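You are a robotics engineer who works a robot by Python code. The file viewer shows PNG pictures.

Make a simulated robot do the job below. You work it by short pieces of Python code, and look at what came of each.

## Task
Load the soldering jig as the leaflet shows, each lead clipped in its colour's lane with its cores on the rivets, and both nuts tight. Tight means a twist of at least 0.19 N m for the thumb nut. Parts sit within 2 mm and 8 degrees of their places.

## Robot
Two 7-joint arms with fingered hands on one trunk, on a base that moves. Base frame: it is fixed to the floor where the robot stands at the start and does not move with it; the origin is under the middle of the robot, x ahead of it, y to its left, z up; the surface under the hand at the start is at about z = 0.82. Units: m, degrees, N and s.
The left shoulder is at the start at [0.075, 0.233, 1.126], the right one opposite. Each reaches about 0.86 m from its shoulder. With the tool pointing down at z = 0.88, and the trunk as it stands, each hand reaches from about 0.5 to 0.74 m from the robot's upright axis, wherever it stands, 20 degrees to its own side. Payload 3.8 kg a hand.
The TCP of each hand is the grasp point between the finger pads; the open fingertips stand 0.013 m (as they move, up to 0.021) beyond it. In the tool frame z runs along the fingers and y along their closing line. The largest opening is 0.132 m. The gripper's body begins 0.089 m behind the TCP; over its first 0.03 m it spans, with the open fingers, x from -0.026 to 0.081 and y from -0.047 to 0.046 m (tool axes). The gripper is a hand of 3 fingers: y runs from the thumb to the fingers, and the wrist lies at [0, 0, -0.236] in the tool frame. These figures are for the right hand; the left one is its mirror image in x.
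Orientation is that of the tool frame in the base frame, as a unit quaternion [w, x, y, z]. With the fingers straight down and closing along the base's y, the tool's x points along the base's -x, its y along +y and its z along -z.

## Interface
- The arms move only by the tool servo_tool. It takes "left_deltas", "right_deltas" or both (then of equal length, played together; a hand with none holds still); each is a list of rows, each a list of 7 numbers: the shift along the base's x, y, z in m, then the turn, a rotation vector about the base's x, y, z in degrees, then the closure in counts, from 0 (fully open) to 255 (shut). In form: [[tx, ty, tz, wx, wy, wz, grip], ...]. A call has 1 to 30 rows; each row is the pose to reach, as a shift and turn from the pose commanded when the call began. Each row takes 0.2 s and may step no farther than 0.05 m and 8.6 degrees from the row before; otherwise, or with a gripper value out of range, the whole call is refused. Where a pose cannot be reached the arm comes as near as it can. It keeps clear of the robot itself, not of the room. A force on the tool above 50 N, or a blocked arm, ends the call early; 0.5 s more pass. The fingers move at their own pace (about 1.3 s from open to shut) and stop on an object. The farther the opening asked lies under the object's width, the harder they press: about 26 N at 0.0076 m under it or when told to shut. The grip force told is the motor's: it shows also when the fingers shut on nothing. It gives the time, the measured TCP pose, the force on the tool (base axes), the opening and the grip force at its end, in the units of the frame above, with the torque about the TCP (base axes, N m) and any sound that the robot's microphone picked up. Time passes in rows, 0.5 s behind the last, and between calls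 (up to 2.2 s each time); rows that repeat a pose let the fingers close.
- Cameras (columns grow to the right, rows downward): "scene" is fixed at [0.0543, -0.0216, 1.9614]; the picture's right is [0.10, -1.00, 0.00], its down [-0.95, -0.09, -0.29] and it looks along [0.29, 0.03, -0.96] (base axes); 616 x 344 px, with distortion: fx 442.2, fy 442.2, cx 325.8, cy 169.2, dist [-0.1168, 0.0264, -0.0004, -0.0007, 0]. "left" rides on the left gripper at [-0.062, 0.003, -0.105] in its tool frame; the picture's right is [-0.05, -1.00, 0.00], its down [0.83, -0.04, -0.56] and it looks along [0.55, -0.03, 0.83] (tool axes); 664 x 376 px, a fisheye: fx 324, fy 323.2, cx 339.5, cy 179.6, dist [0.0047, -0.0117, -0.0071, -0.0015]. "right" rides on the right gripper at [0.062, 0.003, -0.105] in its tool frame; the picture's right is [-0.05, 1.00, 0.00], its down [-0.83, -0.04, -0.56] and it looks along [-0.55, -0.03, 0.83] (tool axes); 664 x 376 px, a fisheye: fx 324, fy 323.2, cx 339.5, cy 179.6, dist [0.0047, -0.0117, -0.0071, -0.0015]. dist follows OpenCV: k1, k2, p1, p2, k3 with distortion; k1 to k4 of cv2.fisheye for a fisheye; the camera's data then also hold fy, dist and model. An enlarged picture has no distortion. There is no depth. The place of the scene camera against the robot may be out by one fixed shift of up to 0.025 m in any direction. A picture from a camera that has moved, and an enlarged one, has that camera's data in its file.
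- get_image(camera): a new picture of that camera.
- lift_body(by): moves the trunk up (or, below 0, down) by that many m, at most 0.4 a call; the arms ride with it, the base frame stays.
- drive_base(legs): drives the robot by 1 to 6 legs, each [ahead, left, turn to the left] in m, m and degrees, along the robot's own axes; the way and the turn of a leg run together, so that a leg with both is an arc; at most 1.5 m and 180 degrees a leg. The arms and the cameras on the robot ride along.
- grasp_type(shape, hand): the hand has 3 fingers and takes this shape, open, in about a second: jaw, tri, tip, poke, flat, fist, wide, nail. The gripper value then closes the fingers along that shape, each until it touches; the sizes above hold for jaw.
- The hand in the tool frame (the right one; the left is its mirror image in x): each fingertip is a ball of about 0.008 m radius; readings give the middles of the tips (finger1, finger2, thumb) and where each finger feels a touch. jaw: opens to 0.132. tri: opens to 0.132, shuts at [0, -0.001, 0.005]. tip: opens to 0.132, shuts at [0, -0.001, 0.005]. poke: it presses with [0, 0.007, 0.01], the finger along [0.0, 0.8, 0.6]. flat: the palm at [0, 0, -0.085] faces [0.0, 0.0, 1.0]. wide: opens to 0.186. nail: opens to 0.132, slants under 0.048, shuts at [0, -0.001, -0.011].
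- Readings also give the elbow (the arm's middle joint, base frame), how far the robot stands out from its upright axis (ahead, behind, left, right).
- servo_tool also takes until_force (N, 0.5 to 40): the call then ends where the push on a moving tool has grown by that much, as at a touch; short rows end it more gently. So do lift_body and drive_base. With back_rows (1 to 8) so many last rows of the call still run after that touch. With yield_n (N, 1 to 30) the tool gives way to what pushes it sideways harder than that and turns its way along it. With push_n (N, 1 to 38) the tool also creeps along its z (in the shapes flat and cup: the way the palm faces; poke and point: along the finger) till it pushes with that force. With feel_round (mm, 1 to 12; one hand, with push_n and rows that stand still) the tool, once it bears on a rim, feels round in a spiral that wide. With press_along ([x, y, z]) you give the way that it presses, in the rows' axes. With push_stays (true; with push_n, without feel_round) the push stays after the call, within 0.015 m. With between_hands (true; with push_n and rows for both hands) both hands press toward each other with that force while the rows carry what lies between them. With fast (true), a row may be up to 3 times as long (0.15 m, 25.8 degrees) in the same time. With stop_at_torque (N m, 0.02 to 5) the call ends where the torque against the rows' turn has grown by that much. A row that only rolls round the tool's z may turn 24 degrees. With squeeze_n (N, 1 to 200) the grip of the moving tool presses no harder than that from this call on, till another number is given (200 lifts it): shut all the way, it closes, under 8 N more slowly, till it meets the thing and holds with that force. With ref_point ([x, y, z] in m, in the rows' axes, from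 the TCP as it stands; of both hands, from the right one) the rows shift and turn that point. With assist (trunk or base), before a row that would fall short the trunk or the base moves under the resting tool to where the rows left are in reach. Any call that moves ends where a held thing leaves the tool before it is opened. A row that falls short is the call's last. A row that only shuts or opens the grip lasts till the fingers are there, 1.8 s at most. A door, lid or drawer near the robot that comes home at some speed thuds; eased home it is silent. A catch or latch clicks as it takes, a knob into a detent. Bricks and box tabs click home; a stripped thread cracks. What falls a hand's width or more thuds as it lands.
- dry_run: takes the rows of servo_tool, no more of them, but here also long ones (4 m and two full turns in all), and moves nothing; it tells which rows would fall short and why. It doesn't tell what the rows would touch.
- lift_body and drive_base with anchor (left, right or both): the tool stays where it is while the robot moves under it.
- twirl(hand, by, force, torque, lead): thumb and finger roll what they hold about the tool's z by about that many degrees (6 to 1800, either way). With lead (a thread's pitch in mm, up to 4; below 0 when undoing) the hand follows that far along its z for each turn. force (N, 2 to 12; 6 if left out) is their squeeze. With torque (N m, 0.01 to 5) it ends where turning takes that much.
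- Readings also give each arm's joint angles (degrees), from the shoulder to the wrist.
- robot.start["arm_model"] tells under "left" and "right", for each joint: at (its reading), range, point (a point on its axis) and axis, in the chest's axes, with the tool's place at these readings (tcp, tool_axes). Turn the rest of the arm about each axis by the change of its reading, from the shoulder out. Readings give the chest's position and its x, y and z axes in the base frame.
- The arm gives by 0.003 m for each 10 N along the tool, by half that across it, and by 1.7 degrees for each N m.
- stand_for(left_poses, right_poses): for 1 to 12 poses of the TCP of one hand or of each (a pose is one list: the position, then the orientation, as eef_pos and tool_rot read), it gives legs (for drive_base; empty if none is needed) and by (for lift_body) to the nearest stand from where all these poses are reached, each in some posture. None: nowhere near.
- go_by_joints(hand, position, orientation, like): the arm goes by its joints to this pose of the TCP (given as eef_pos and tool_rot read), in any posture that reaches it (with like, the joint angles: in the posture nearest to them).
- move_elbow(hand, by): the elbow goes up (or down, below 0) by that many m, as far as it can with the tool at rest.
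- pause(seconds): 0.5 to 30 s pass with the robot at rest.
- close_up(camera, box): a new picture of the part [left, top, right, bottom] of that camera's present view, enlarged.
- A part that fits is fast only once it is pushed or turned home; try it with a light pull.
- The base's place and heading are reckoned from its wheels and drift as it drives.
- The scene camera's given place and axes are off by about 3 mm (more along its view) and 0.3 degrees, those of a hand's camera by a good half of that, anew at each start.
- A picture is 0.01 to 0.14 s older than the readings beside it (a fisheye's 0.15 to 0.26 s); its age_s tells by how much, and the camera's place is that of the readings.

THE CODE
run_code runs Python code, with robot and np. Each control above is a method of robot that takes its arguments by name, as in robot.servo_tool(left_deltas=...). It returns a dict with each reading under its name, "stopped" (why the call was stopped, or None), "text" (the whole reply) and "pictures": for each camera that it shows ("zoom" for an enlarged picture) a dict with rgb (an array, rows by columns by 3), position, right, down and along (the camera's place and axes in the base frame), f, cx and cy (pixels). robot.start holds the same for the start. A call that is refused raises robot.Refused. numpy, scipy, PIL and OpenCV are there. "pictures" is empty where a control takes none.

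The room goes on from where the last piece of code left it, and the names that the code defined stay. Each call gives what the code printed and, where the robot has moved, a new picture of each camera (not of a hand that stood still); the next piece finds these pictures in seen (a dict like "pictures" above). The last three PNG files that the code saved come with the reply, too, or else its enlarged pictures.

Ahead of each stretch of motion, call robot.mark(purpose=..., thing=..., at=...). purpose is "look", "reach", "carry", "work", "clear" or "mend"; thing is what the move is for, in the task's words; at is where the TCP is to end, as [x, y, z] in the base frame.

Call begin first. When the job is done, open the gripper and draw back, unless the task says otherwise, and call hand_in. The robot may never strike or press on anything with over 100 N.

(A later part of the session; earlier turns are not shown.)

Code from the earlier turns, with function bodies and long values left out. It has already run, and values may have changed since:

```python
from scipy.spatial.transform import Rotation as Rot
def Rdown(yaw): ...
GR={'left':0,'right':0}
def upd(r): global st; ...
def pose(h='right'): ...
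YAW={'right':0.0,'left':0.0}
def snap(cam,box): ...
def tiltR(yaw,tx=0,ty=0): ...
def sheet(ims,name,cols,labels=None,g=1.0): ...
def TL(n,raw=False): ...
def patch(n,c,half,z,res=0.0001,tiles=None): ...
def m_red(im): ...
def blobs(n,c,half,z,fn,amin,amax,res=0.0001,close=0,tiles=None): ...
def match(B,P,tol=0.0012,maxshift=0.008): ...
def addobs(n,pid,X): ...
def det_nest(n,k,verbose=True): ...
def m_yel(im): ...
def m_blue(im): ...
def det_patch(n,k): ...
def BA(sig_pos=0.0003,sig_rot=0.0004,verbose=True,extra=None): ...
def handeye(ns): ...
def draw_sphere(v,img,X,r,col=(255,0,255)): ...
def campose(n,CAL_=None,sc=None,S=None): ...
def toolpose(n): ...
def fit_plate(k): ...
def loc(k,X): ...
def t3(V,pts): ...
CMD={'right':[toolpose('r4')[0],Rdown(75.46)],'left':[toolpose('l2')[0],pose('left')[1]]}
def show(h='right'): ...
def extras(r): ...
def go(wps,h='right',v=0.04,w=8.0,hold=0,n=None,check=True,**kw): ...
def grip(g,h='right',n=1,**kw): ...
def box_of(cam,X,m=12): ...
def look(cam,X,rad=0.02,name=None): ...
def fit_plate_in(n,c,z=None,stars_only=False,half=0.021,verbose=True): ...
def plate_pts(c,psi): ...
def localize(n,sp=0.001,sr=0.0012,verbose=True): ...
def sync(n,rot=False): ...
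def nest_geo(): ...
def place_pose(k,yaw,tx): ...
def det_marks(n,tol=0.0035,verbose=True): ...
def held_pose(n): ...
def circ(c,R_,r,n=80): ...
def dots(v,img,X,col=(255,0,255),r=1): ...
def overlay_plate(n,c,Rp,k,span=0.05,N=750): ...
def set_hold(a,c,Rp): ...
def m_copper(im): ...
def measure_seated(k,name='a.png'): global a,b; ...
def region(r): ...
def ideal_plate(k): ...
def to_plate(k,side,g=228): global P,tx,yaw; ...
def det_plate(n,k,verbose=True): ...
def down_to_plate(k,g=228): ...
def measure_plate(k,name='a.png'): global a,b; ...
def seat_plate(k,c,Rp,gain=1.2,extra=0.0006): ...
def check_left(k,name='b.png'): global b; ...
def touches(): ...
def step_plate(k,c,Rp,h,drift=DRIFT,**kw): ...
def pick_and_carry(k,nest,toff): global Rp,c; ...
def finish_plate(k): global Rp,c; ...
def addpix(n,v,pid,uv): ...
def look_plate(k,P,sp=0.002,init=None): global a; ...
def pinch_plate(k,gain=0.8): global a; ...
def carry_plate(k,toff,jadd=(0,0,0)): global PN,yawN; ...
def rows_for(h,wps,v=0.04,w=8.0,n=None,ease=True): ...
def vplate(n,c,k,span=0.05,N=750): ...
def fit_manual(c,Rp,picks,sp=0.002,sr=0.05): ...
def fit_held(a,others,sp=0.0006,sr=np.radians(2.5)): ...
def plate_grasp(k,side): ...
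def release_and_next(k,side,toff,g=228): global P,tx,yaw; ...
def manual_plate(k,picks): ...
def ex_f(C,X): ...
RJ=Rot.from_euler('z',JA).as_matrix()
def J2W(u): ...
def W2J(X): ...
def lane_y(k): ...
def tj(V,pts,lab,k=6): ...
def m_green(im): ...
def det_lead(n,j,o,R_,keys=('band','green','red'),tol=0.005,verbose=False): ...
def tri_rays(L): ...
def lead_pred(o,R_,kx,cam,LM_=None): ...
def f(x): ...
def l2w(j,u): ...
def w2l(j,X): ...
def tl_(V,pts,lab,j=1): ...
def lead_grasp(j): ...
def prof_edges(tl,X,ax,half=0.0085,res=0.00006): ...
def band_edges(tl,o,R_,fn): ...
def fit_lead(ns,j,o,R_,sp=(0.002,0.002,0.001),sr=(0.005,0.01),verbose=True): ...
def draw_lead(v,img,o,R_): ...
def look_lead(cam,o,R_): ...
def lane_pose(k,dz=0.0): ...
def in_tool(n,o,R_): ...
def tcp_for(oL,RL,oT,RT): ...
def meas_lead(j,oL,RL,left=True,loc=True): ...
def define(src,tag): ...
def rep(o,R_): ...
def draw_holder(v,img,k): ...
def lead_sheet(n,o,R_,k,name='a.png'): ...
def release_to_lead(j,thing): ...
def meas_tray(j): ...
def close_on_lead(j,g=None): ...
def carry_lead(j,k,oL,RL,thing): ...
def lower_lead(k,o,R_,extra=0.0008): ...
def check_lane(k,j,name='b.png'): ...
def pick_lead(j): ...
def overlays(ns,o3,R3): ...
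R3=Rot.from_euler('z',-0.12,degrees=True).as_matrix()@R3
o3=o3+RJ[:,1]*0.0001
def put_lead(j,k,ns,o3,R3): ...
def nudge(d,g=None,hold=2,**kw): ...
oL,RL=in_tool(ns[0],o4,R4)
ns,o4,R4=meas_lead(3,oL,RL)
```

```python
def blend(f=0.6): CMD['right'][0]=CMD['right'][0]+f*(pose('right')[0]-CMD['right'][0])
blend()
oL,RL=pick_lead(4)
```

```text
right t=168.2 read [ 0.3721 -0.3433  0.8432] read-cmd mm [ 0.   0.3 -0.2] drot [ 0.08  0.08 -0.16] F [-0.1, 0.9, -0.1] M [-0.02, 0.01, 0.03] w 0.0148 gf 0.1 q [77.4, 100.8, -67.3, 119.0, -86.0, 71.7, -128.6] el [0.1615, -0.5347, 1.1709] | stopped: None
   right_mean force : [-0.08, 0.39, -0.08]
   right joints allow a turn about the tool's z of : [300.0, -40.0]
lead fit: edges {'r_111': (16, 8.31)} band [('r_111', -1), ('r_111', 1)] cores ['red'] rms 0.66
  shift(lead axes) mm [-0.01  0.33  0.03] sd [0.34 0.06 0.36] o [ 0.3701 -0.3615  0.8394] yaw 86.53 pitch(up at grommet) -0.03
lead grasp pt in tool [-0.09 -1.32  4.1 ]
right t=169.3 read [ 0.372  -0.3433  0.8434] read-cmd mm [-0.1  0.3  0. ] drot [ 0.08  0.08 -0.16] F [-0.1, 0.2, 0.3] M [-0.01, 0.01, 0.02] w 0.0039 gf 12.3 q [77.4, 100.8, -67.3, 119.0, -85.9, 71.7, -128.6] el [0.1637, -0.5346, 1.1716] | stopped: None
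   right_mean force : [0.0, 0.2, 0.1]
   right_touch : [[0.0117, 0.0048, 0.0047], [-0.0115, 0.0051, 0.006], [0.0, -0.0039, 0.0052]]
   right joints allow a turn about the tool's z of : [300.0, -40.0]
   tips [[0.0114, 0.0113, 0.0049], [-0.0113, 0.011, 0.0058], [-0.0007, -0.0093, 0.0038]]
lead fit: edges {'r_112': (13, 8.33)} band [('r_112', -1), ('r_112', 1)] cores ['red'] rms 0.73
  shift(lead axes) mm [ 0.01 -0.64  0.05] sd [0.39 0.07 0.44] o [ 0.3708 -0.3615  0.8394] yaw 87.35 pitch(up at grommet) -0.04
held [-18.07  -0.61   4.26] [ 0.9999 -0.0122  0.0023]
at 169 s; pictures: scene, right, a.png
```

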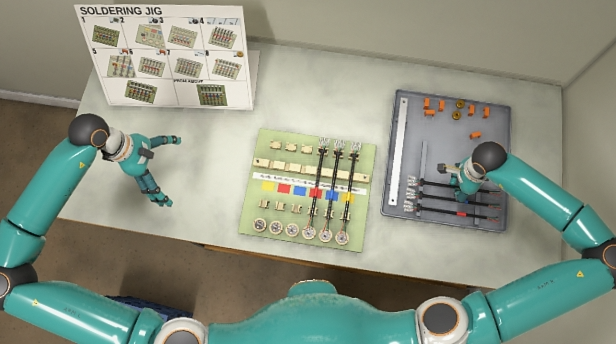

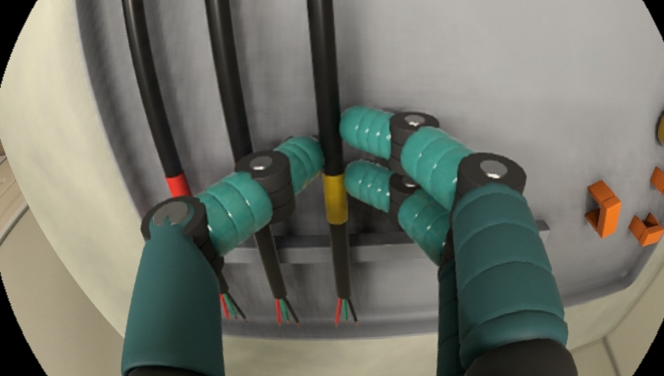

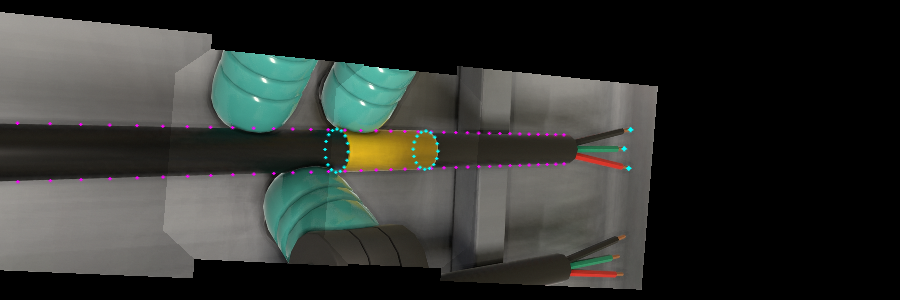

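```python
ns,o3,R3=carry_lead(4,1,oL,RL,'second yellow lead')
import shutil; shutil.copy('a.png','b.png'); overlays(ns,o3,R3)
```

```text
right t=173.3 read [0.3538 0.1454 0.8748] read-cmd mm [ 3.1 -0.5  1.5] drot [ 0.23 -0.01 -0.27] F [-1.3, 0.7, -0.6] M [-0.02, -0.01, -0.03] w 0.004 gf 12.6 q [110.8, 21.4, -74.0, 80.8, -91.3, 89.6, 6.0] el [0.3325, -0.1556, 1.1144] | stopped: None
   right_mean force : [-0.05, 0.12, -0.41]
   right_touch : [[0.0125, 0.0051, 0.0048], [-0.0116, 0.0054, 0.0043], [0.0, -0.0042, 0.0051]]
   right joints allow a turn about the tool's z of : [170.0, -170.0]
r_113 [(1, 0, 7.1), (1, 1, 7.2), (2, 0, 7.2), (2, 1, 7.2)]
loc r_113 4 pts [-0.02  0.91 -1.04] [ 0.007 -0.01  -0.021] rms 0.47 sd [0.29 0.26 0.28]
l_114 [(1, 0, 7.1), (1, 1, 6.3), (3, 0, 7.5), (3, 1, 7.1), (4, 0, 7.7), (4, 1, 6.9), (5, 0, 8.0), (6, 0, 8.0), ('C', 1, 791), ('C', 4, 780)]
loc l_114 10 pts [ 0.41 -0.07 -0.12] [-0.034 -0.022  0.038] rms 0.38 sd [0.3  0.26 0.37]
lead fit: edges {'r_113': (6, 8.07), 'l_114': (20, 7.99)} band [('r_113', -1), ('l_114', -1)] cores [] rms 0.79
  shift(lead axes) mm [-1.33 -0.24 -0.71] sd [0.24 0.13 0.1 ] o [0.3345 0.1471 0.8698] yaw -5.14 pitch(up at grommet) -0.66
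lead in jig: origin [  1.8  104.41  37.06] tips [-98.16 107.14  38.21] grommet [113.1  101.37  35.77]
at 173 s; pictures: scene, right, b.png, a.png
```

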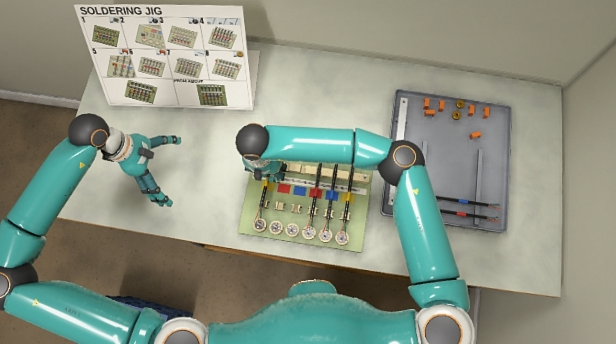

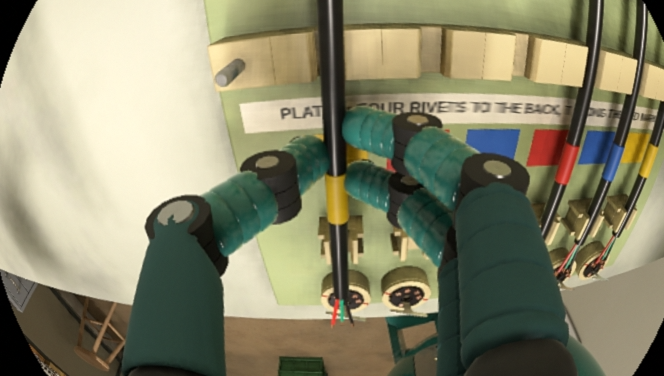

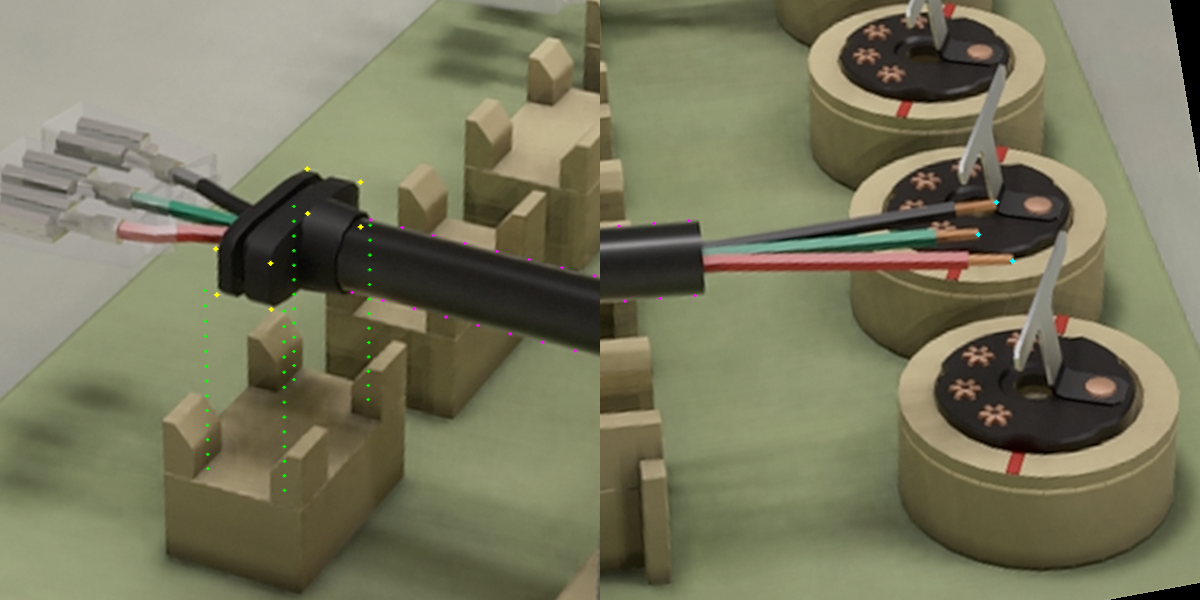

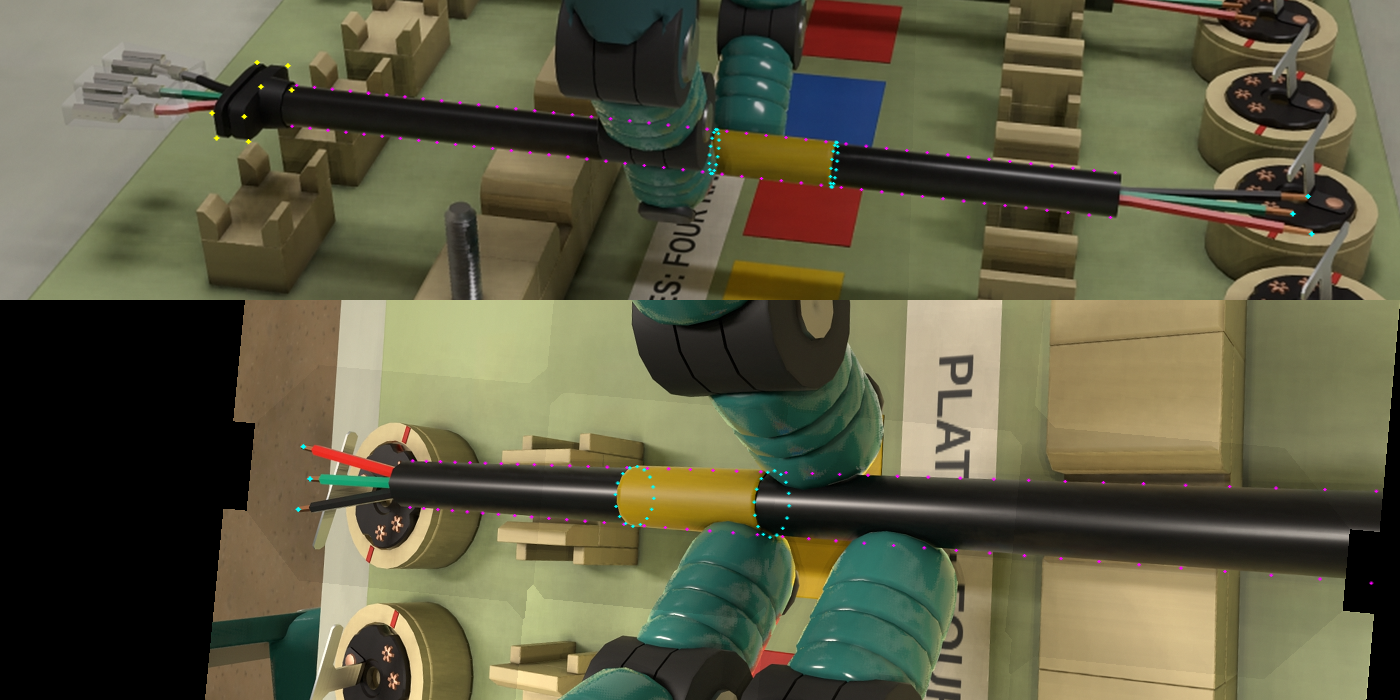

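```python
def lower_lead(k,o,R_,extra=0.0008,dz=None):
    oT,RT=lane_pose(k); dy=np.degrees(np.arctan2(RT[1,0],RT[0,0])-np.arctan2(R_[1,0],R_[0,0])); pit=np.degrees(np.arcsin(R_[2,0]))
    if abs(pit)<0.4: pit=0
    if abs(dy)<0.15: dy=0
    yn=YAW['right']+dy; Rc=CMD['right'][1]; Rn=Rot.from_rotvec(RJ[:,1]*pit,degrees=True)*Rot.from_euler('z',dy,degrees=True)*Rc
    t=(Rdown(yn).inv()*Rn).as_rotvec(degrees=True); Rn=tiltR(yn,t[0],t[1]); D=Rn*Rc.inv()
    p=CMD['right'][0]; Pn=oT+D.apply(p-o)
    print('shift',((Pn-p)*1e3).round(2),'dyaw %.2f'%dy,'new axis',D.apply(R_[:,0]),RT[:,0])
    assert np.linalg.norm(D.apply(R_[:,0])-RT[:,0])<0.008
    if dz is not None: return go([(Pn+[0,0,dz],yn,255,t[0],t[1])],v=0.003,hold=2)
    mid=np.r_[Pn[:2],p[2]-min(0.006,(p[2]-Pn[2])*0.3)]
    return go([(mid,yn,255,t[0],t[1]),(Pn-[0,0,extra],yn,255,t[0],t[1])],v=0.003,until_force=2.0,hold=1)
oL,RL=in_tool(ns[0],o3,R3)
r=lower_lead(1,o3-(pose('right')[0]-CMD['right'][0])*0.5,R3,dz=0.0105)
ns,o3,R3=meas_lead(4,oL,RL); overlays(ns,o3,R3)
```

```text
shift [ -0.22   0.98 -19.82] dyaw 1.56 new axis [ 0.998  -0.0625 -0.    ] [ 0.998  -0.0625 -0.    ]
right t=174.8 read [0.3497 0.1464 0.8642] read-cmd mm [-0.8 -0.5  0.2] drot [-0.32 -0.08 -0.31] F [-0.3, -0.2, -1.2] M [0.01, -0.02, -0.03] w 0.0039 gf 11.7 q [110.3, 20.7, -75.0, 80.8, -92.3, 89.0, 5.0] el [0.3331, -0.1492, 1.1076] | stopped: None
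   right_mean force : [0.18, 0.12, -0.13]
   right_touch : [[0.0123, 0.0053, 0.0045], [-0.0113, 0.005, 0.0049], [-0.0007, -0.004, 0.0046]]
   right joints allow a turn about the tool's z of : [170.0, -170.0]
r_115 [(1, 0, 7.1), (1, 1, 7.2), (2, 0, 7.2), (2, 1, 7.3)]
loc r_115 4 pts [ 0.87  0.64 -0.54] [ 0.019 -0.015  0.006] rms 0.38 sd [0.28 0.26 0.27]
l_116 [(1, 0, 7.0), (3, 0, 7.5), (3, 1, 7.1), (4, 0, 7.8), (4, 1, 6.9), (5, 0, 7.9), (6, 0, 7.9), ('C', 1, 811)]
loc l_116 8 pts [-0.05 -0.47 -0.48] [-0.03   0.031  0.049] rms 0.44 sd [0.32 0.31 0.42]
lead fit: edges {'r_115': (5, 8.33), 'l_116': (15, 7.94)} band [('r_115', -1), ('l_116', -1)] cores [] rms 0.45
  shift(lead axes) mm [ 1.08  0.5  -0.27] sd [0.24 0.11 0.11] o [0.3323 0.1474 0.8594] yaw -3.41 pitch(up at grommet) 0.03
lead in jig: origin [ -0.37 104.59  26.64] tips [-100.37  104.3    26.59] grommet [110.98 104.91  26.69]
at 175 s; pictures: scene, right, a.png
```

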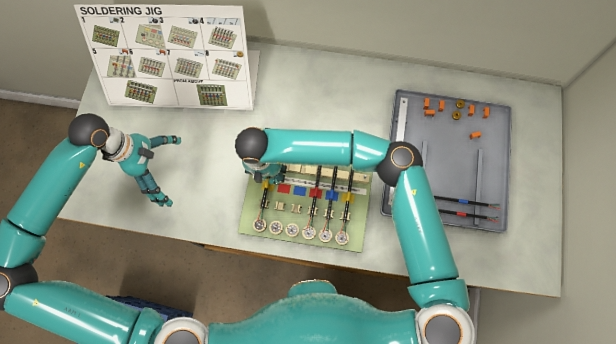

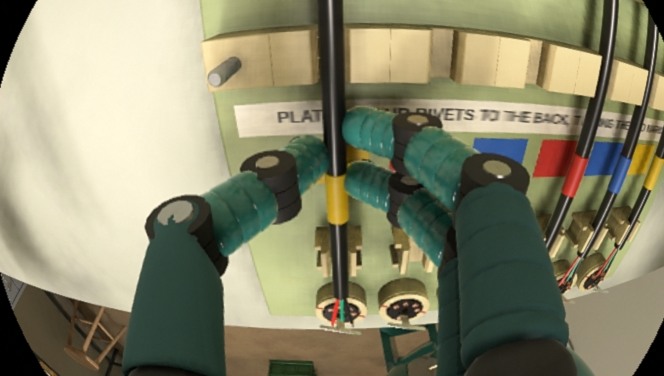

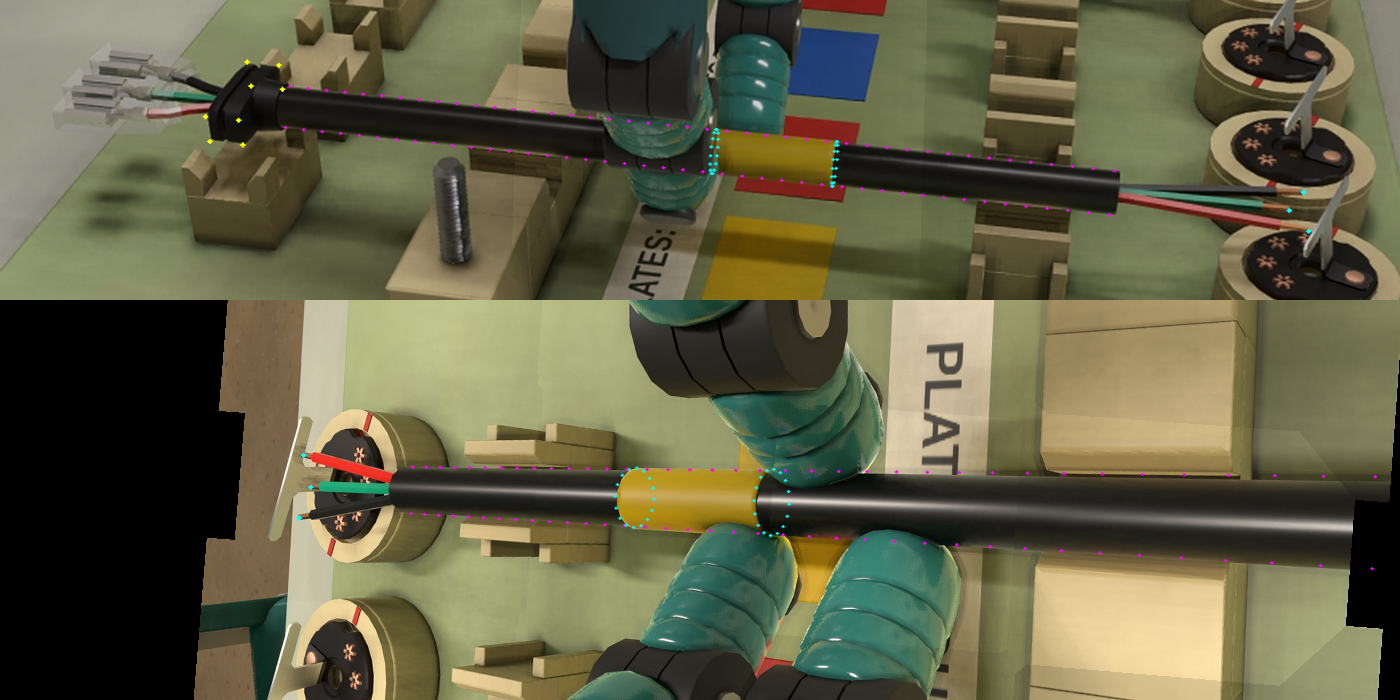

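```python
tl=TL(ns[0])
for x_ in np.r_[np.arange(-0.064,-0.014,0.006),np.arange(0.016,0.101,0.006)]:
    r_=prof_edges(tl,o3+R3[:,0]*x_,R3[:,0])
    print('%.0f'%(x_*1e3), None if r_ is None else ('w %.2f'%(r_[1]*1e3), 'y %.2f'%((r_[0]-o3-R3[:,0]*x_)@RJ[:,1]*1e3)))
import matplotlib
```

```text
-64 ('w 7.26', 'y 0.29')
-58 ('w 7.14', 'y 0.17')
-52 ('w 8.34', 'y 0.05')
-46 ('w 9.24', 'y -0.88')
-40 ('w 9.00', 'y -1.00')
-34 ('w 8.40', 'y 0.38')
-28 ('w 7.86', 'y -4.03')
-22 ('w 7.62', 'y -3.85')
-16 ('w 7.68', 'y -0.10')
16 None
22 ('w 7.68', 'y -4.00')
28 None
34 None
40 ('w 7.92', 'y -0.10')
46 ('w 9.06', 'y 0.17')
52 ('w 8.46', 'y 0.05')
58 ('w 8.52', 'y 0.02')
64 ('w 8.46', 'y -0.01')
70 ('w 9.00', 'y 0.02')
76 ('w 9.00', 'y 0.02')
82 None
88 None
94 None
100 None
Traceback (most recent call last):
  File "code118", line 5, in <module>
    import matplotlib
ModuleNotFoundError: No module named 'matplotlib'
at 175 s; pictures: none, as the robot has not moved
```

```python
R3=RJ.copy(); o3=J2W([-0.00037,0.1045,0.02664])
ns,o4,R4=put_lead(4,1,ns,o3,R3)
```

```text
shift [  0.4    0.53 -10.34] dyaw 0.00 new axis [ 0.998  -0.0625  0.    ] [ 0.998  -0.0625 -0.    ]
right t=176.8 read [0.3526 0.148  0.8535] read-cmd mm [1.7 0.6 0.8] drot [-0.32 -0.08 -0.31] F [0.2, 0.4, 1.1] M [-0.02, -0.01, -0.01] w 0.0038 gf 11.8 q [109.5, 20.2, -75.6, 80.2, -93.1, 88.2, 4.7] el [0.3325, -0.1503, 1.1011] | stopped: stopped in row 6 (right hand): the force on the tool changed by as much as was asked; the commanded pose now lies on the row's line, as far along as the tool got
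   right_touch : [[0.0123, 0.0058, 0.0054], [-0.0113, 0.0037, 0.0047], [0.0004, -0.0037, 0.005]]
   right joints allow a turn about the tool's z of : [170.0, -170.0]
   stopped in row 6 (right hand) : the force on the tool changed by as much as was asked; the commanded pose now lies on the row's line, as far along as the tool got
r_117 [(1, 0, 7.2), (1, 1, 7.2), (2, 0, 7.2), (2, 1, 7.4)]
loc r_117 4 pts [ 0.54 -0.17  0.55] [-0.028  0.009 -0.005] rms 0.34 sd [0.27 0.25 0.26]
l_118 [(1, 0, 7.2), (2, 0, 7.4), (3, 0, 7.5), (3, 1, 7.1), (4, 0, 7.9), (4, 1, 7.0), (5, 0, 8.0), (6, 0, 8.1)]
loc l_118 8 pts [ 0.34 -0.17 -0.04] [ 0.002 -0.01   0.047] rms 0.38 sd [0.37 0.48 0.61]
lead fit: edges {'r_117': (7, 8.44), 'l_118': (12, 7.99)} band [('r_117', -1), ('r_117', 1), ('l_118', -1)] cores [] rms 0.58
  shift(lead axes) mm [-0.19 -0.37  0.35] sd [0.18 0.09 0.1 ] o [0.3336 0.1484 0.8491] yaw -3.31 pitch(up at grommet) -0.02
lead in jig: origin [  0.83 105.59  16.34] tips [-99.17 105.12  16.38] grommet [112.18 106.11  16.29]
at 177 s; pictures: scene, right, a.png
```

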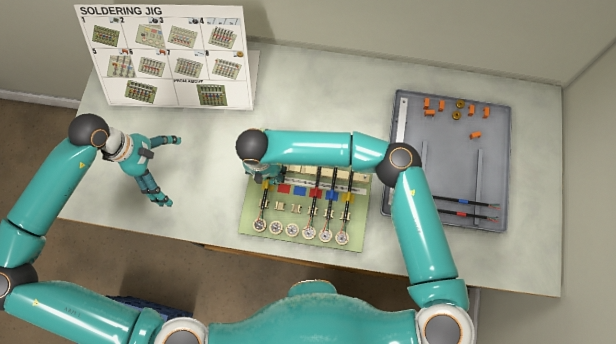

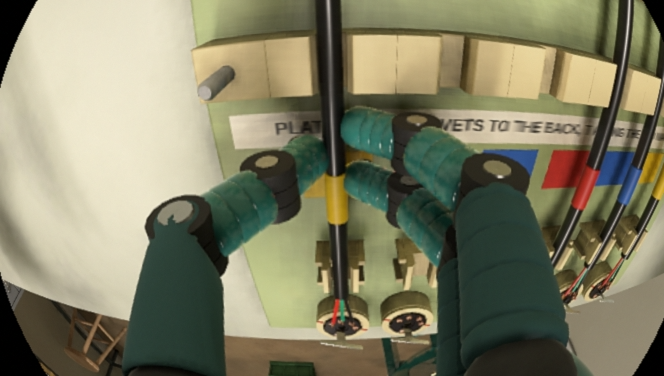

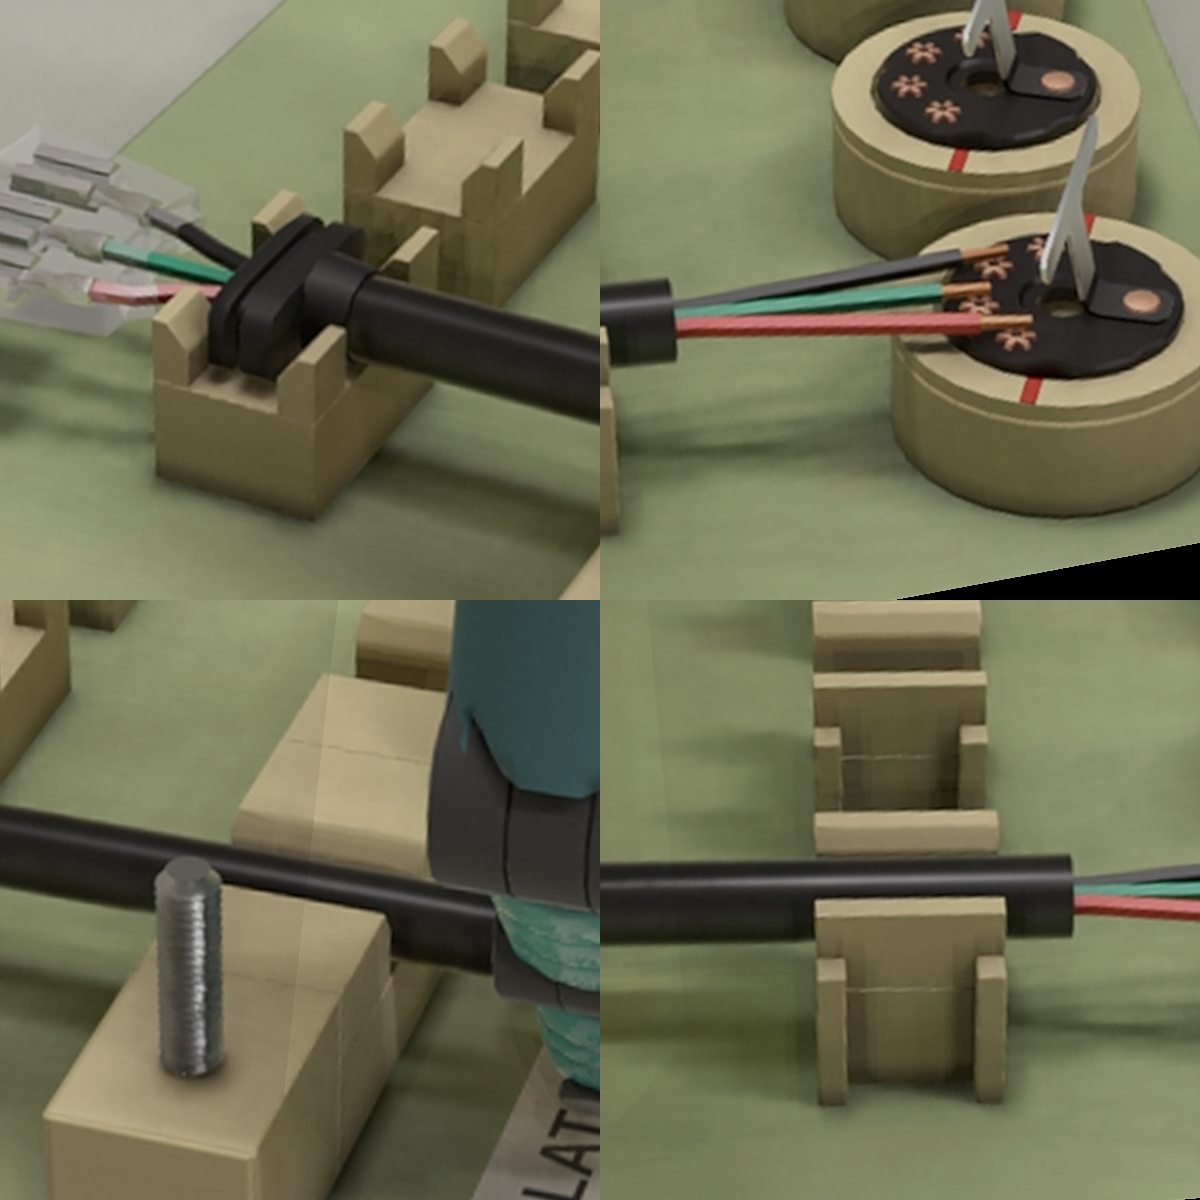

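```python
CMD['right'][0]=CMD['right'][0]-np.array([0.0012,0.0005,0.0])
r=release_to_lead(5,('second yellow lead','second blue lead'))
a=meas_tray(5)
check_lane(1,4)
```

```text
right t=178.0 read [0.3526 0.1481 0.8532] read-cmd mm [ 1.2  0.6 -0.3] drot [-0.32 -0.08 -0.31] F [0.1, 0.2, 0.4] M [0.01, 0.0, -0.01] w 0.0163 gf 0.1 q [109.5, 20.2, -75.7, 80.2, -93.1, 88.2, 4.7] el [0.3325, -0.1503, 1.1011] | stopped: None
   right_mean force : [-0.08, -0.04, 0.64]
   right joints allow a turn about the tool's z of : [170.0, -170.0]
   tips [[0.0118, 0.016, 0.006], [-0.012, 0.016, 0.0047], [-0.0002, -0.017, 0.0039]]
right t=181.7 read [ 0.3378 -0.3413  0.8737] read-cmd mm [ 0.7  0.2 -0.4] drot [-0.33 -0.31 -0.31] F [-0.5, 0.3, 0.0] M [0.02, 0.01, 0.03] w 0.0165 gf 0.0 q [76.0, 107.0, -63.2, 126.9, -83.5, 72.6, -126.1] el [0.1347, -0.5403, 1.1975] | stopped: None
   right_mean force : [-0.08, 0.09, 0.13]
   right joints allow a turn about the tool's z of : [290.0, -40.0]
lead fit: edges {'r_119': (16, 8.34)} band [('r_119', -1), ('r_119', 1)] cores ['green', 'red'] rms 0.40
  shift(lead axes) mm [-0.28  0.05  0.33] sd [0.37 0.05 0.52] o [ 0.3359 -0.3601  0.8396] yaw 86.50 pitch(up at grommet) -0.06
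lead grasp pt in tool [-0.45 -0.91 35.06]
loc l_120 10 pts [ 0.25 -0.17 -0.38] [-0.038 -0.008  0.058] rms 0.45 sd [0.34 0.31 0.42]
lead fit: edges {'l_120': (16, 8.1)} band [('l_120', -1)] cores [] rms 0.19
  shift(lead axes) mm [ 0.56  0.   -0.17] sd [0.2  0.3  0.22] o [0.3333 0.1479 0.8489] yaw -3.58 pitch(up at grommet) -0.26
lead in jig: origin [  0.56 105.06  16.13] tips [-99.44 105.06  16.58] grommet [111.9  105.07  15.63]
at 182 s; pictures: scene, right, a.png, b.png
```

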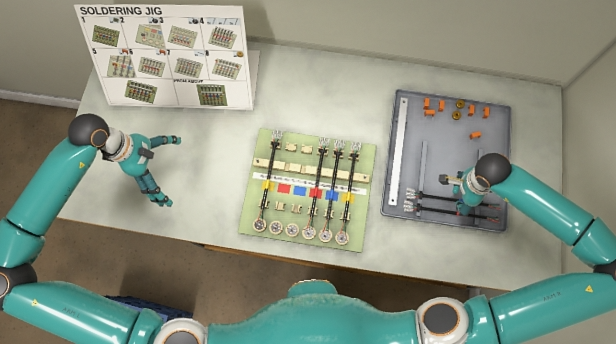

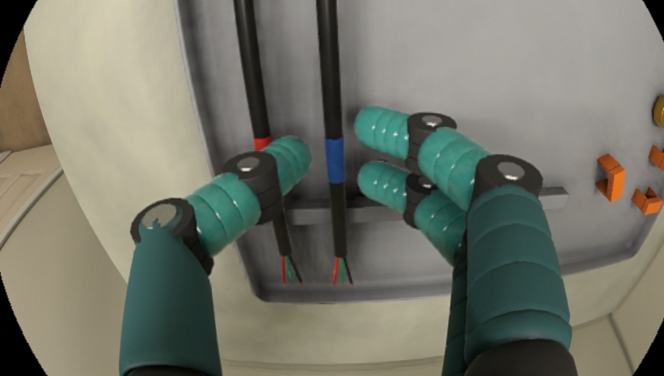

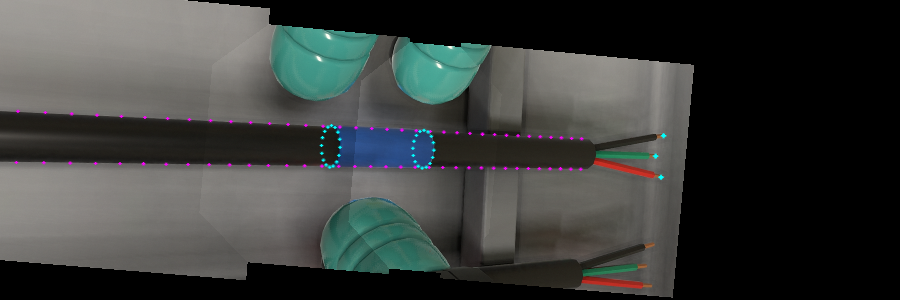

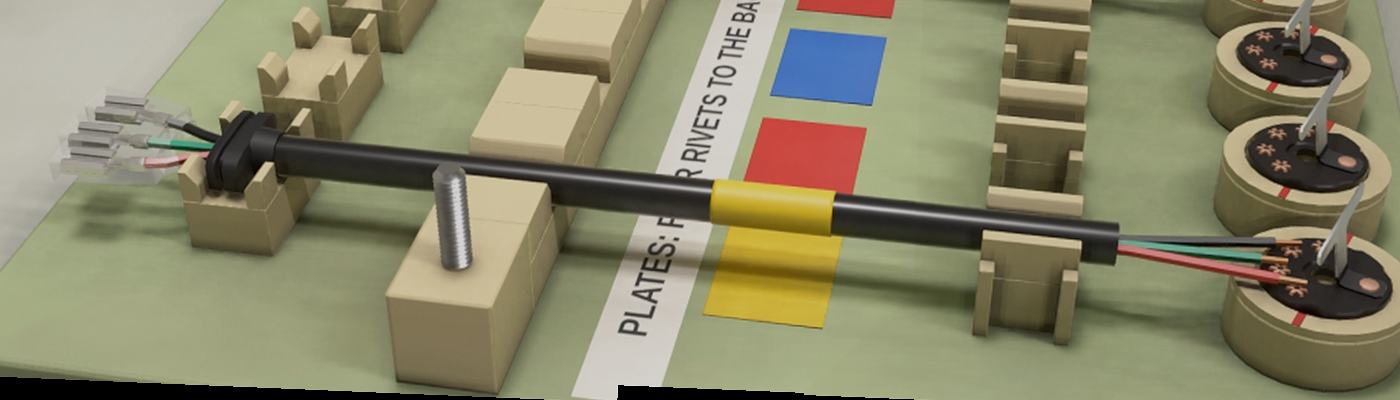

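```python
blend(0.5)
oL,RL=pick_lead(5)
ns,o3,R3=carry_lead(5,3,oL,RL,'second blue lead')
shutil.copy('a.png','b.png'); overlays(ns,o3,R3)
```

```text
right t=183.4 read [ 0.3375 -0.3421  0.8433] read-cmd mm [-0.   0.  -0.1] drot [-0.33 -0.31 -0.26] F [0.0, -0.6, -1.0] M [0.02, 0.0, -0.02] w 0.0165 gf 0.0 q [72.8, 105.0, -65.0, 126.6, -87.8, 69.0, -124.8] el [0.1429, -0.5418, 1.185] | stopped: None
   right_mean force : [0.08, 0.21, 0.04]
   right joints allow a turn about the tool's z of : [290.0, -40.0]
lead fit: edges {'r_121': (11, 8.23)} band [('r_121', -1), ('r_121', 1)] cores ['red'] rms 0.39
  shift(lead axes) mm [ 1.2  -0.08 -0.07] sd [0.36 0.07 0.37] o [ 0.3361 -0.3589  0.8395] yaw 86.53 pitch(up at grommet) -0.06
lead grasp pt in tool [ 1.66 -0.06  3.65]
right t=184.5 read [ 0.3375 -0.3421  0.8435] read-cmd mm [-0.   0.   0.1] drot [-0.33 -0.31 -0.26] F [-1.1, 0.6, -0.4] M [0.02, 0.01, 0.05] w 0.0064 gf 12.6 q [72.8, 105.0, -65.0, 126.6, -87.7, 69.1, -124.8] el [0.1429, -0.5418, 1.185] | stopped: None
   right_mean force : [-0.22, -0.17, 0.2]
   right_touch : [[0.011, 0.0046, 0.0051], [-0.0121, 0.0052, 0.0054], [0.0007, -0.004, 0.0041]]
   right joints allow a turn about the tool's z of : [290.0, -40.0]
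   tips [[0.012, 0.0111, 0.0048], [-0.0117, 0.0106, 0.0048], [0.0004, -0.0097, 0.0038]]
lead fit: edges {'r_122': (9, 8.28)} band [('r_122', -1), ('r_122', 1)] cores ['red'] rms 0.24
  shift(lead axes) mm [-0.07 -0.03 -0.07] sd [0.4  0.07 0.44] o [ 0.3361 -0.359   0.8394] yaw 86.59 pitch(up at grommet) -0.06
held [-16.35  -0.1    4.  ] [ 1.      0.0029 -0.0043]
right t=188.3 read [0.3435 0.0624 0.8766] read-cmd mm [-0.3 -0.5  3.5] drot [-0.35 -0.22 -0.32] F [0.8, 0.4, 0.0] M [-0.03, 0.01, -0.04] w 0.0064 gf 12.0 q [106.3, 35.3, -72.5, 99.7, -91.3, 90.7, 9.3] el [0.3495, -0.2336, 1.1113] | stopped: None
   right_mean force : [0.17, 0.25, -0.65]
   right_touch : [[0.0102, 0.0052, 0.0046], [-0.0116, 0.0051, 0.0048], [0.0003, -0.0026, 0.0033]]
   right joints allow a turn about the tool's z of : [160.0, -180.0]
r_123 [(1, 1, 7.1), (2, 0, 7.0), (2, 1, 7.0), (3, 0, 7.1), (3, 1, 7.2), (4, 0, 7.2), (4, 1, 7.3)]
loc r_123 7 pts [ 0.1   0.54 -0.89] [ 0.021 -0.016 -0.008] rms 0.26 sd [0.19 0.25 0.23]
l_124 [(1, 0, 7.1), (2, 0, 7.3), (3, 0, 7.4), (3, 1, 7.0), (4, 0, 7.7), (5, 0, 8.2), (6, 0, 8.1), ('C', 4, 785)]
loc l_124 8 pts [ 0.11 -0.33 -0.02] [-0.017 -0.009  0.023] rms 0.31 sd [0.36 0.37 0.48]
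lead fit: edges {'r_123': (10, 8.31), 'l_124': (8, 7.9)} band [('l_124', -1)] cores [] rms 0.80
  shift(lead axes) mm [-1.33 -0.63  0.09] sd [0.2  0.08 0.1 ] o [0.3258 0.0628 0.8728] yaw -2.72 pitch(up at grommet) -0.79
lead in jig: origin [-1.6  19.72 39.98] tips [-101.57   18.22   41.36] grommet [109.73  21.38  38.44]
at 188 s; pictures: scene, right, b.png, a.png
```

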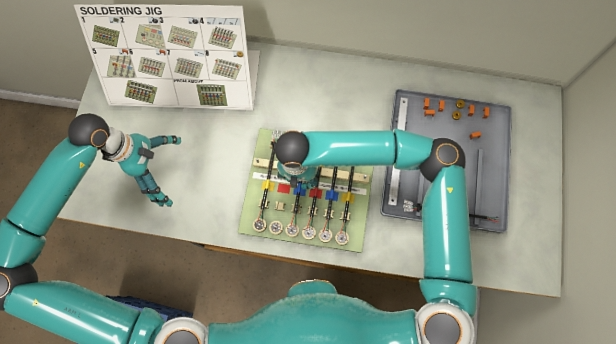

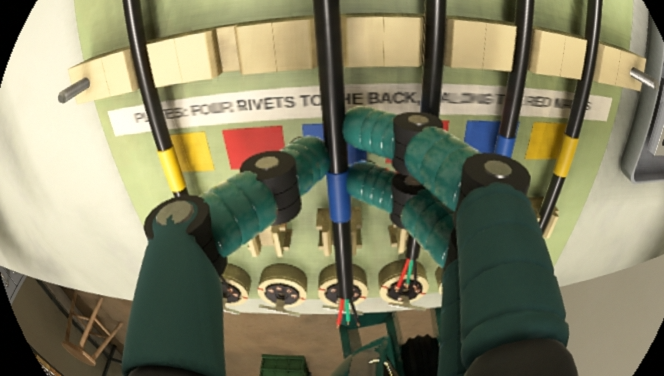

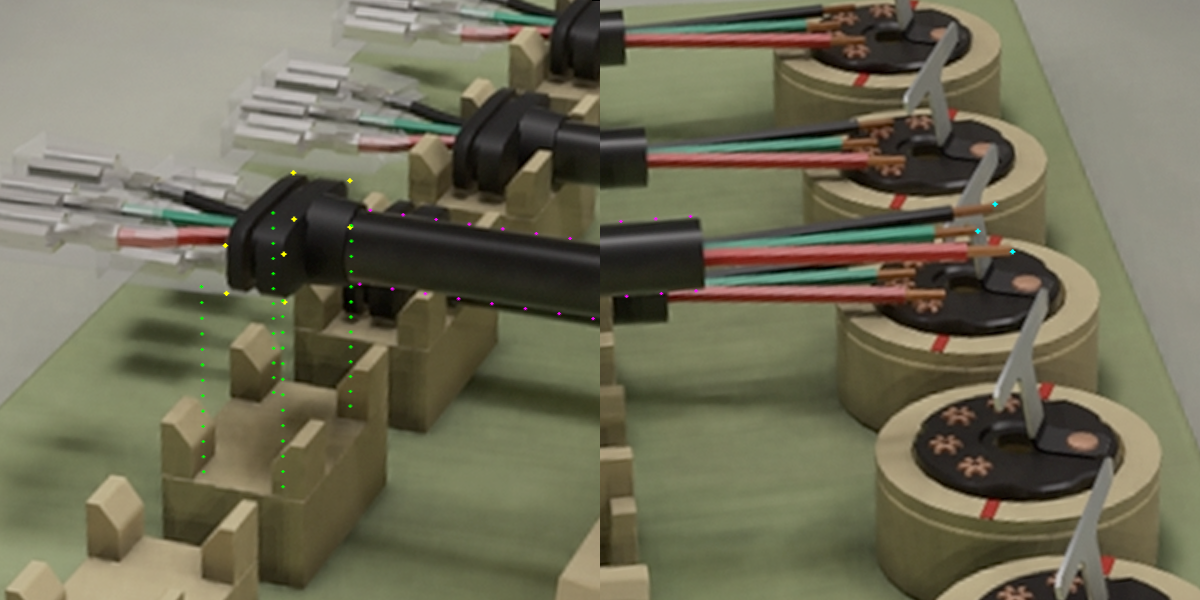

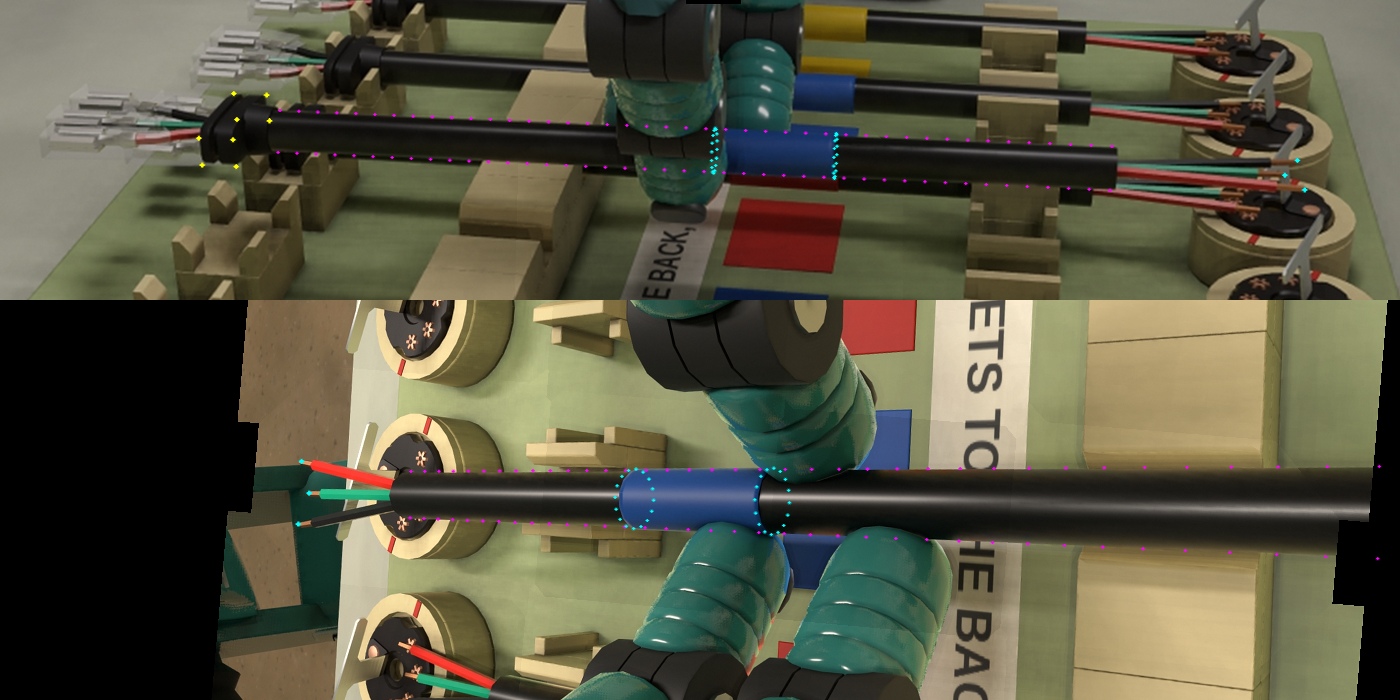

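```python
def half_lead(j,k,ns,o3,R3,f=0.6):
    oL,RL=in_tool(ns[0],o3,R3)
    r=lower_lead(k,o3-(pose('right')[0]-CMD['right'][0])*f,R3,dz=0.0105)
    ns,o3,R3=meas_lead(j,oL,RL); overlays(ns,o3,R3); return ns,o3,R3
ns,o3,R3=half_lead(5,3,ns,o3,R3,0.8)
```

```text
shift [  1.39   0.51 -20.62] dyaw -0.86 new axis [ 0.998  -0.0625 -0.    ] [ 0.998  -0.0625 -0.    ]
right t=189.8 read [0.3452 0.0642 0.8643] read-cmd mm [0.  0.8 1.3] drot [-0.09  0.02 -0.26] F [0.1, -0.5, -0.5] M [-0.03, 0.02, 0.0] w 0.0064 gf 12.3 q [105.5, 34.7, -73.5, 99.6, -93.3, 89.7, 10.6] el [0.3446, -0.2337, 1.1062] | stopped: None
   right_mean force : [-0.04, 0.11, -0.33]
   right_touch : [[0.0121, 0.0046, 0.0054], [-0.0123, 0.0054, 0.0049], [-0.0004, -0.0046, 0.0041]]
   right joints allow a turn about the tool's z of : [160.0, -180.0]
r_125 [(1, 1, 7.1), (2, 0, 7.1), (2, 1, 7.2), (3, 0, 7.2), (3, 1, 7.2), (4, 0, 7.3), (4, 1, 7.4)]
loc r_125 7 pts [ 0.88  0.23 -0.63] [ 0.032 -0.017 -0.001] rms 0.41 sd [0.18 0.24 0.22]
l_126 [(1, 0, 7.2), (2, 0, 7.4), (3, 0, 7.5), (3, 1, 6.2), (4, 1, 6.8), (5, 0, 8.1), (6, 0, 8.2)]
loc l_126 7 pts [ 0.25 -0.22 -0.05] [ 0.001 -0.011  0.049] rms 0.59 sd [0.37 0.49 0.62]
lead fit: edges {'r_125': (6, 8.25), 'l_126': (8, 7.92)} band [('r_125', -1), ('r_125', 1), ('l_126', -1)] cores [] rms 0.35
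  shift(lead axes) mm [ 0.45  0.7  -0.55] sd [0.16 0.09 0.09] o [0.3283 0.0652 0.8601] yaw -4.03 pitch(up at grommet) 0.04
lead in jig: origin [ 0.76 22.22 27.27] tips [-99.23  23.01  27.19] grommet [112.11  21.34  27.36]
at 190 s; pictures: scene, right, a.png
```

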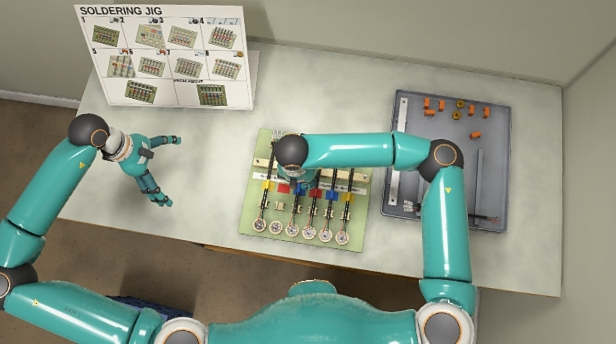

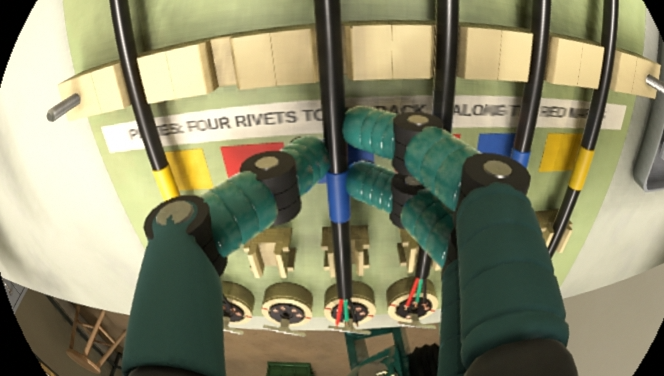

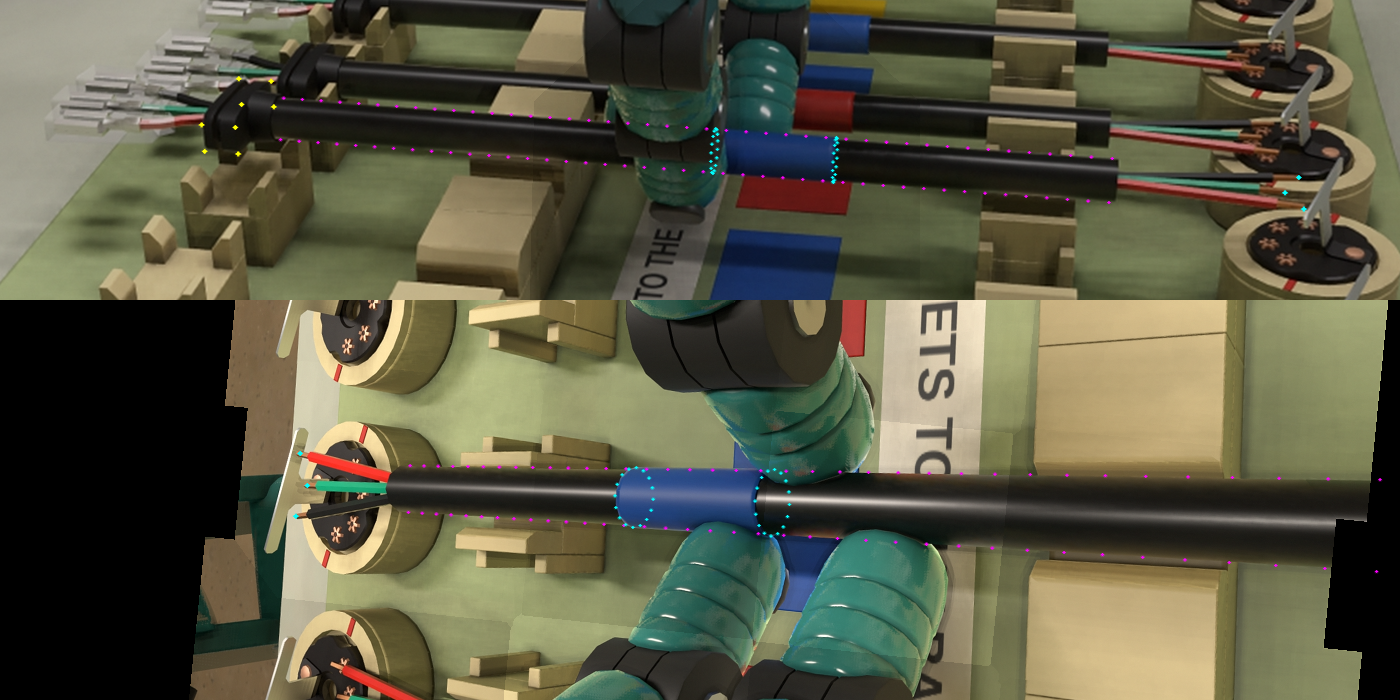

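```python
def damp(k,o,R_,f=0.7):
    oT,RT=lane_pose(k); o2=o.copy(); o2[:2]=oT[:2]+f*(o-oT)[:2]
    return o2,Rot.from_rotvec(Rot.from_matrix(R_@RT.T).as_rotvec()*f).as_matrix()@RT
oL,RL=in_tool(ns[0],o3,R3)
r=lower_lead(3,*damp(3,o3,R3),extra=0.0004)
ns,o4,R4=meas_lead(5,oL,RL); lead_sheet(ns[1],o4,R4,3)
```

```text
shift [ -0.58  -0.71 -10.97] dyaw 0.32 new axis [ 0.998  -0.0625  0.0005] [ 0.998  -0.0625 -0.    ]
right t=191.4 read [0.3446 0.0633 0.8553] read-cmd mm [0.  0.6 3.7] drot [-0.09  0.02 -0.4 ] F [-0.7, -0.1, -0.3] M [-0.01, 0.03, -0.02] w 0.0063 gf 11.9 q [104.7, 34.8, -74.0, 99.6, -94.2, 89.1, 9.9] el [0.3456, -0.2393, 1.0989] | stopped: stopped in row 6 (right hand): the force on the tool changed by as much as was asked; the commanded pose now lies on the row's line, as far along as the tool got
   right_touch : [[0.012, 0.0054, 0.0058], [-0.0121, 0.005, 0.0032], [-0.0002, -0.004, 0.0045]]
   right joints allow a turn about the tool's z of : [160.0, -180.0]
   stopped in row 6 (right hand) : the force on the tool changed by as much as was asked; the commanded pose now lies on the row's line, as far along as the tool got
r_127 [(1, 1, 7.3), (2, 0, 7.2), (2, 1, 7.2), (3, 0, 7.2), (3, 1, 7.3), (4, 0, 7.3), (4, 1, 7.3)]
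loc r_127 7 pts [ 0.14 -0.27 -0.6 ] [-0.021 -0.01  -0.005] rms 0.39 sd [0.17 0.24 0.22]
l_128 [(1, 0, 7.2), (2, 0, 7.4), (3, 0, 7.5), (3, 1, 5.8), (4, 0, 7.9), (4, 1, 6.8), (5, 0, 8.1), (6, 0, 8.2), ('C', 3, 769)]
loc l_128 9 pts [ 0.15 -0.28 -0.01] [ 0.012 -0.059  0.034] rms 0.71 sd [0.35 0.35 0.46]
lead fit: edges {'r_127': (8, 8.41), 'l_128': (13, 7.93)} band [('r_127', -1), ('r_127', 1), ('l_128', -1)] cores [] rms 0.37
  shift(lead axes) mm [ 1.   -0.13  0.14] sd [0.16 0.08 0.08] o [0.3286 0.0634 0.8516] yaw -3.53 pitch(up at grommet) -0.46
lead in jig: origin [ 1.17 20.47 18.78] tips [-98.83  20.37  19.58] grommet [112.51  20.57  17.87]
at 191 s; pictures: scene, right, a.png
```

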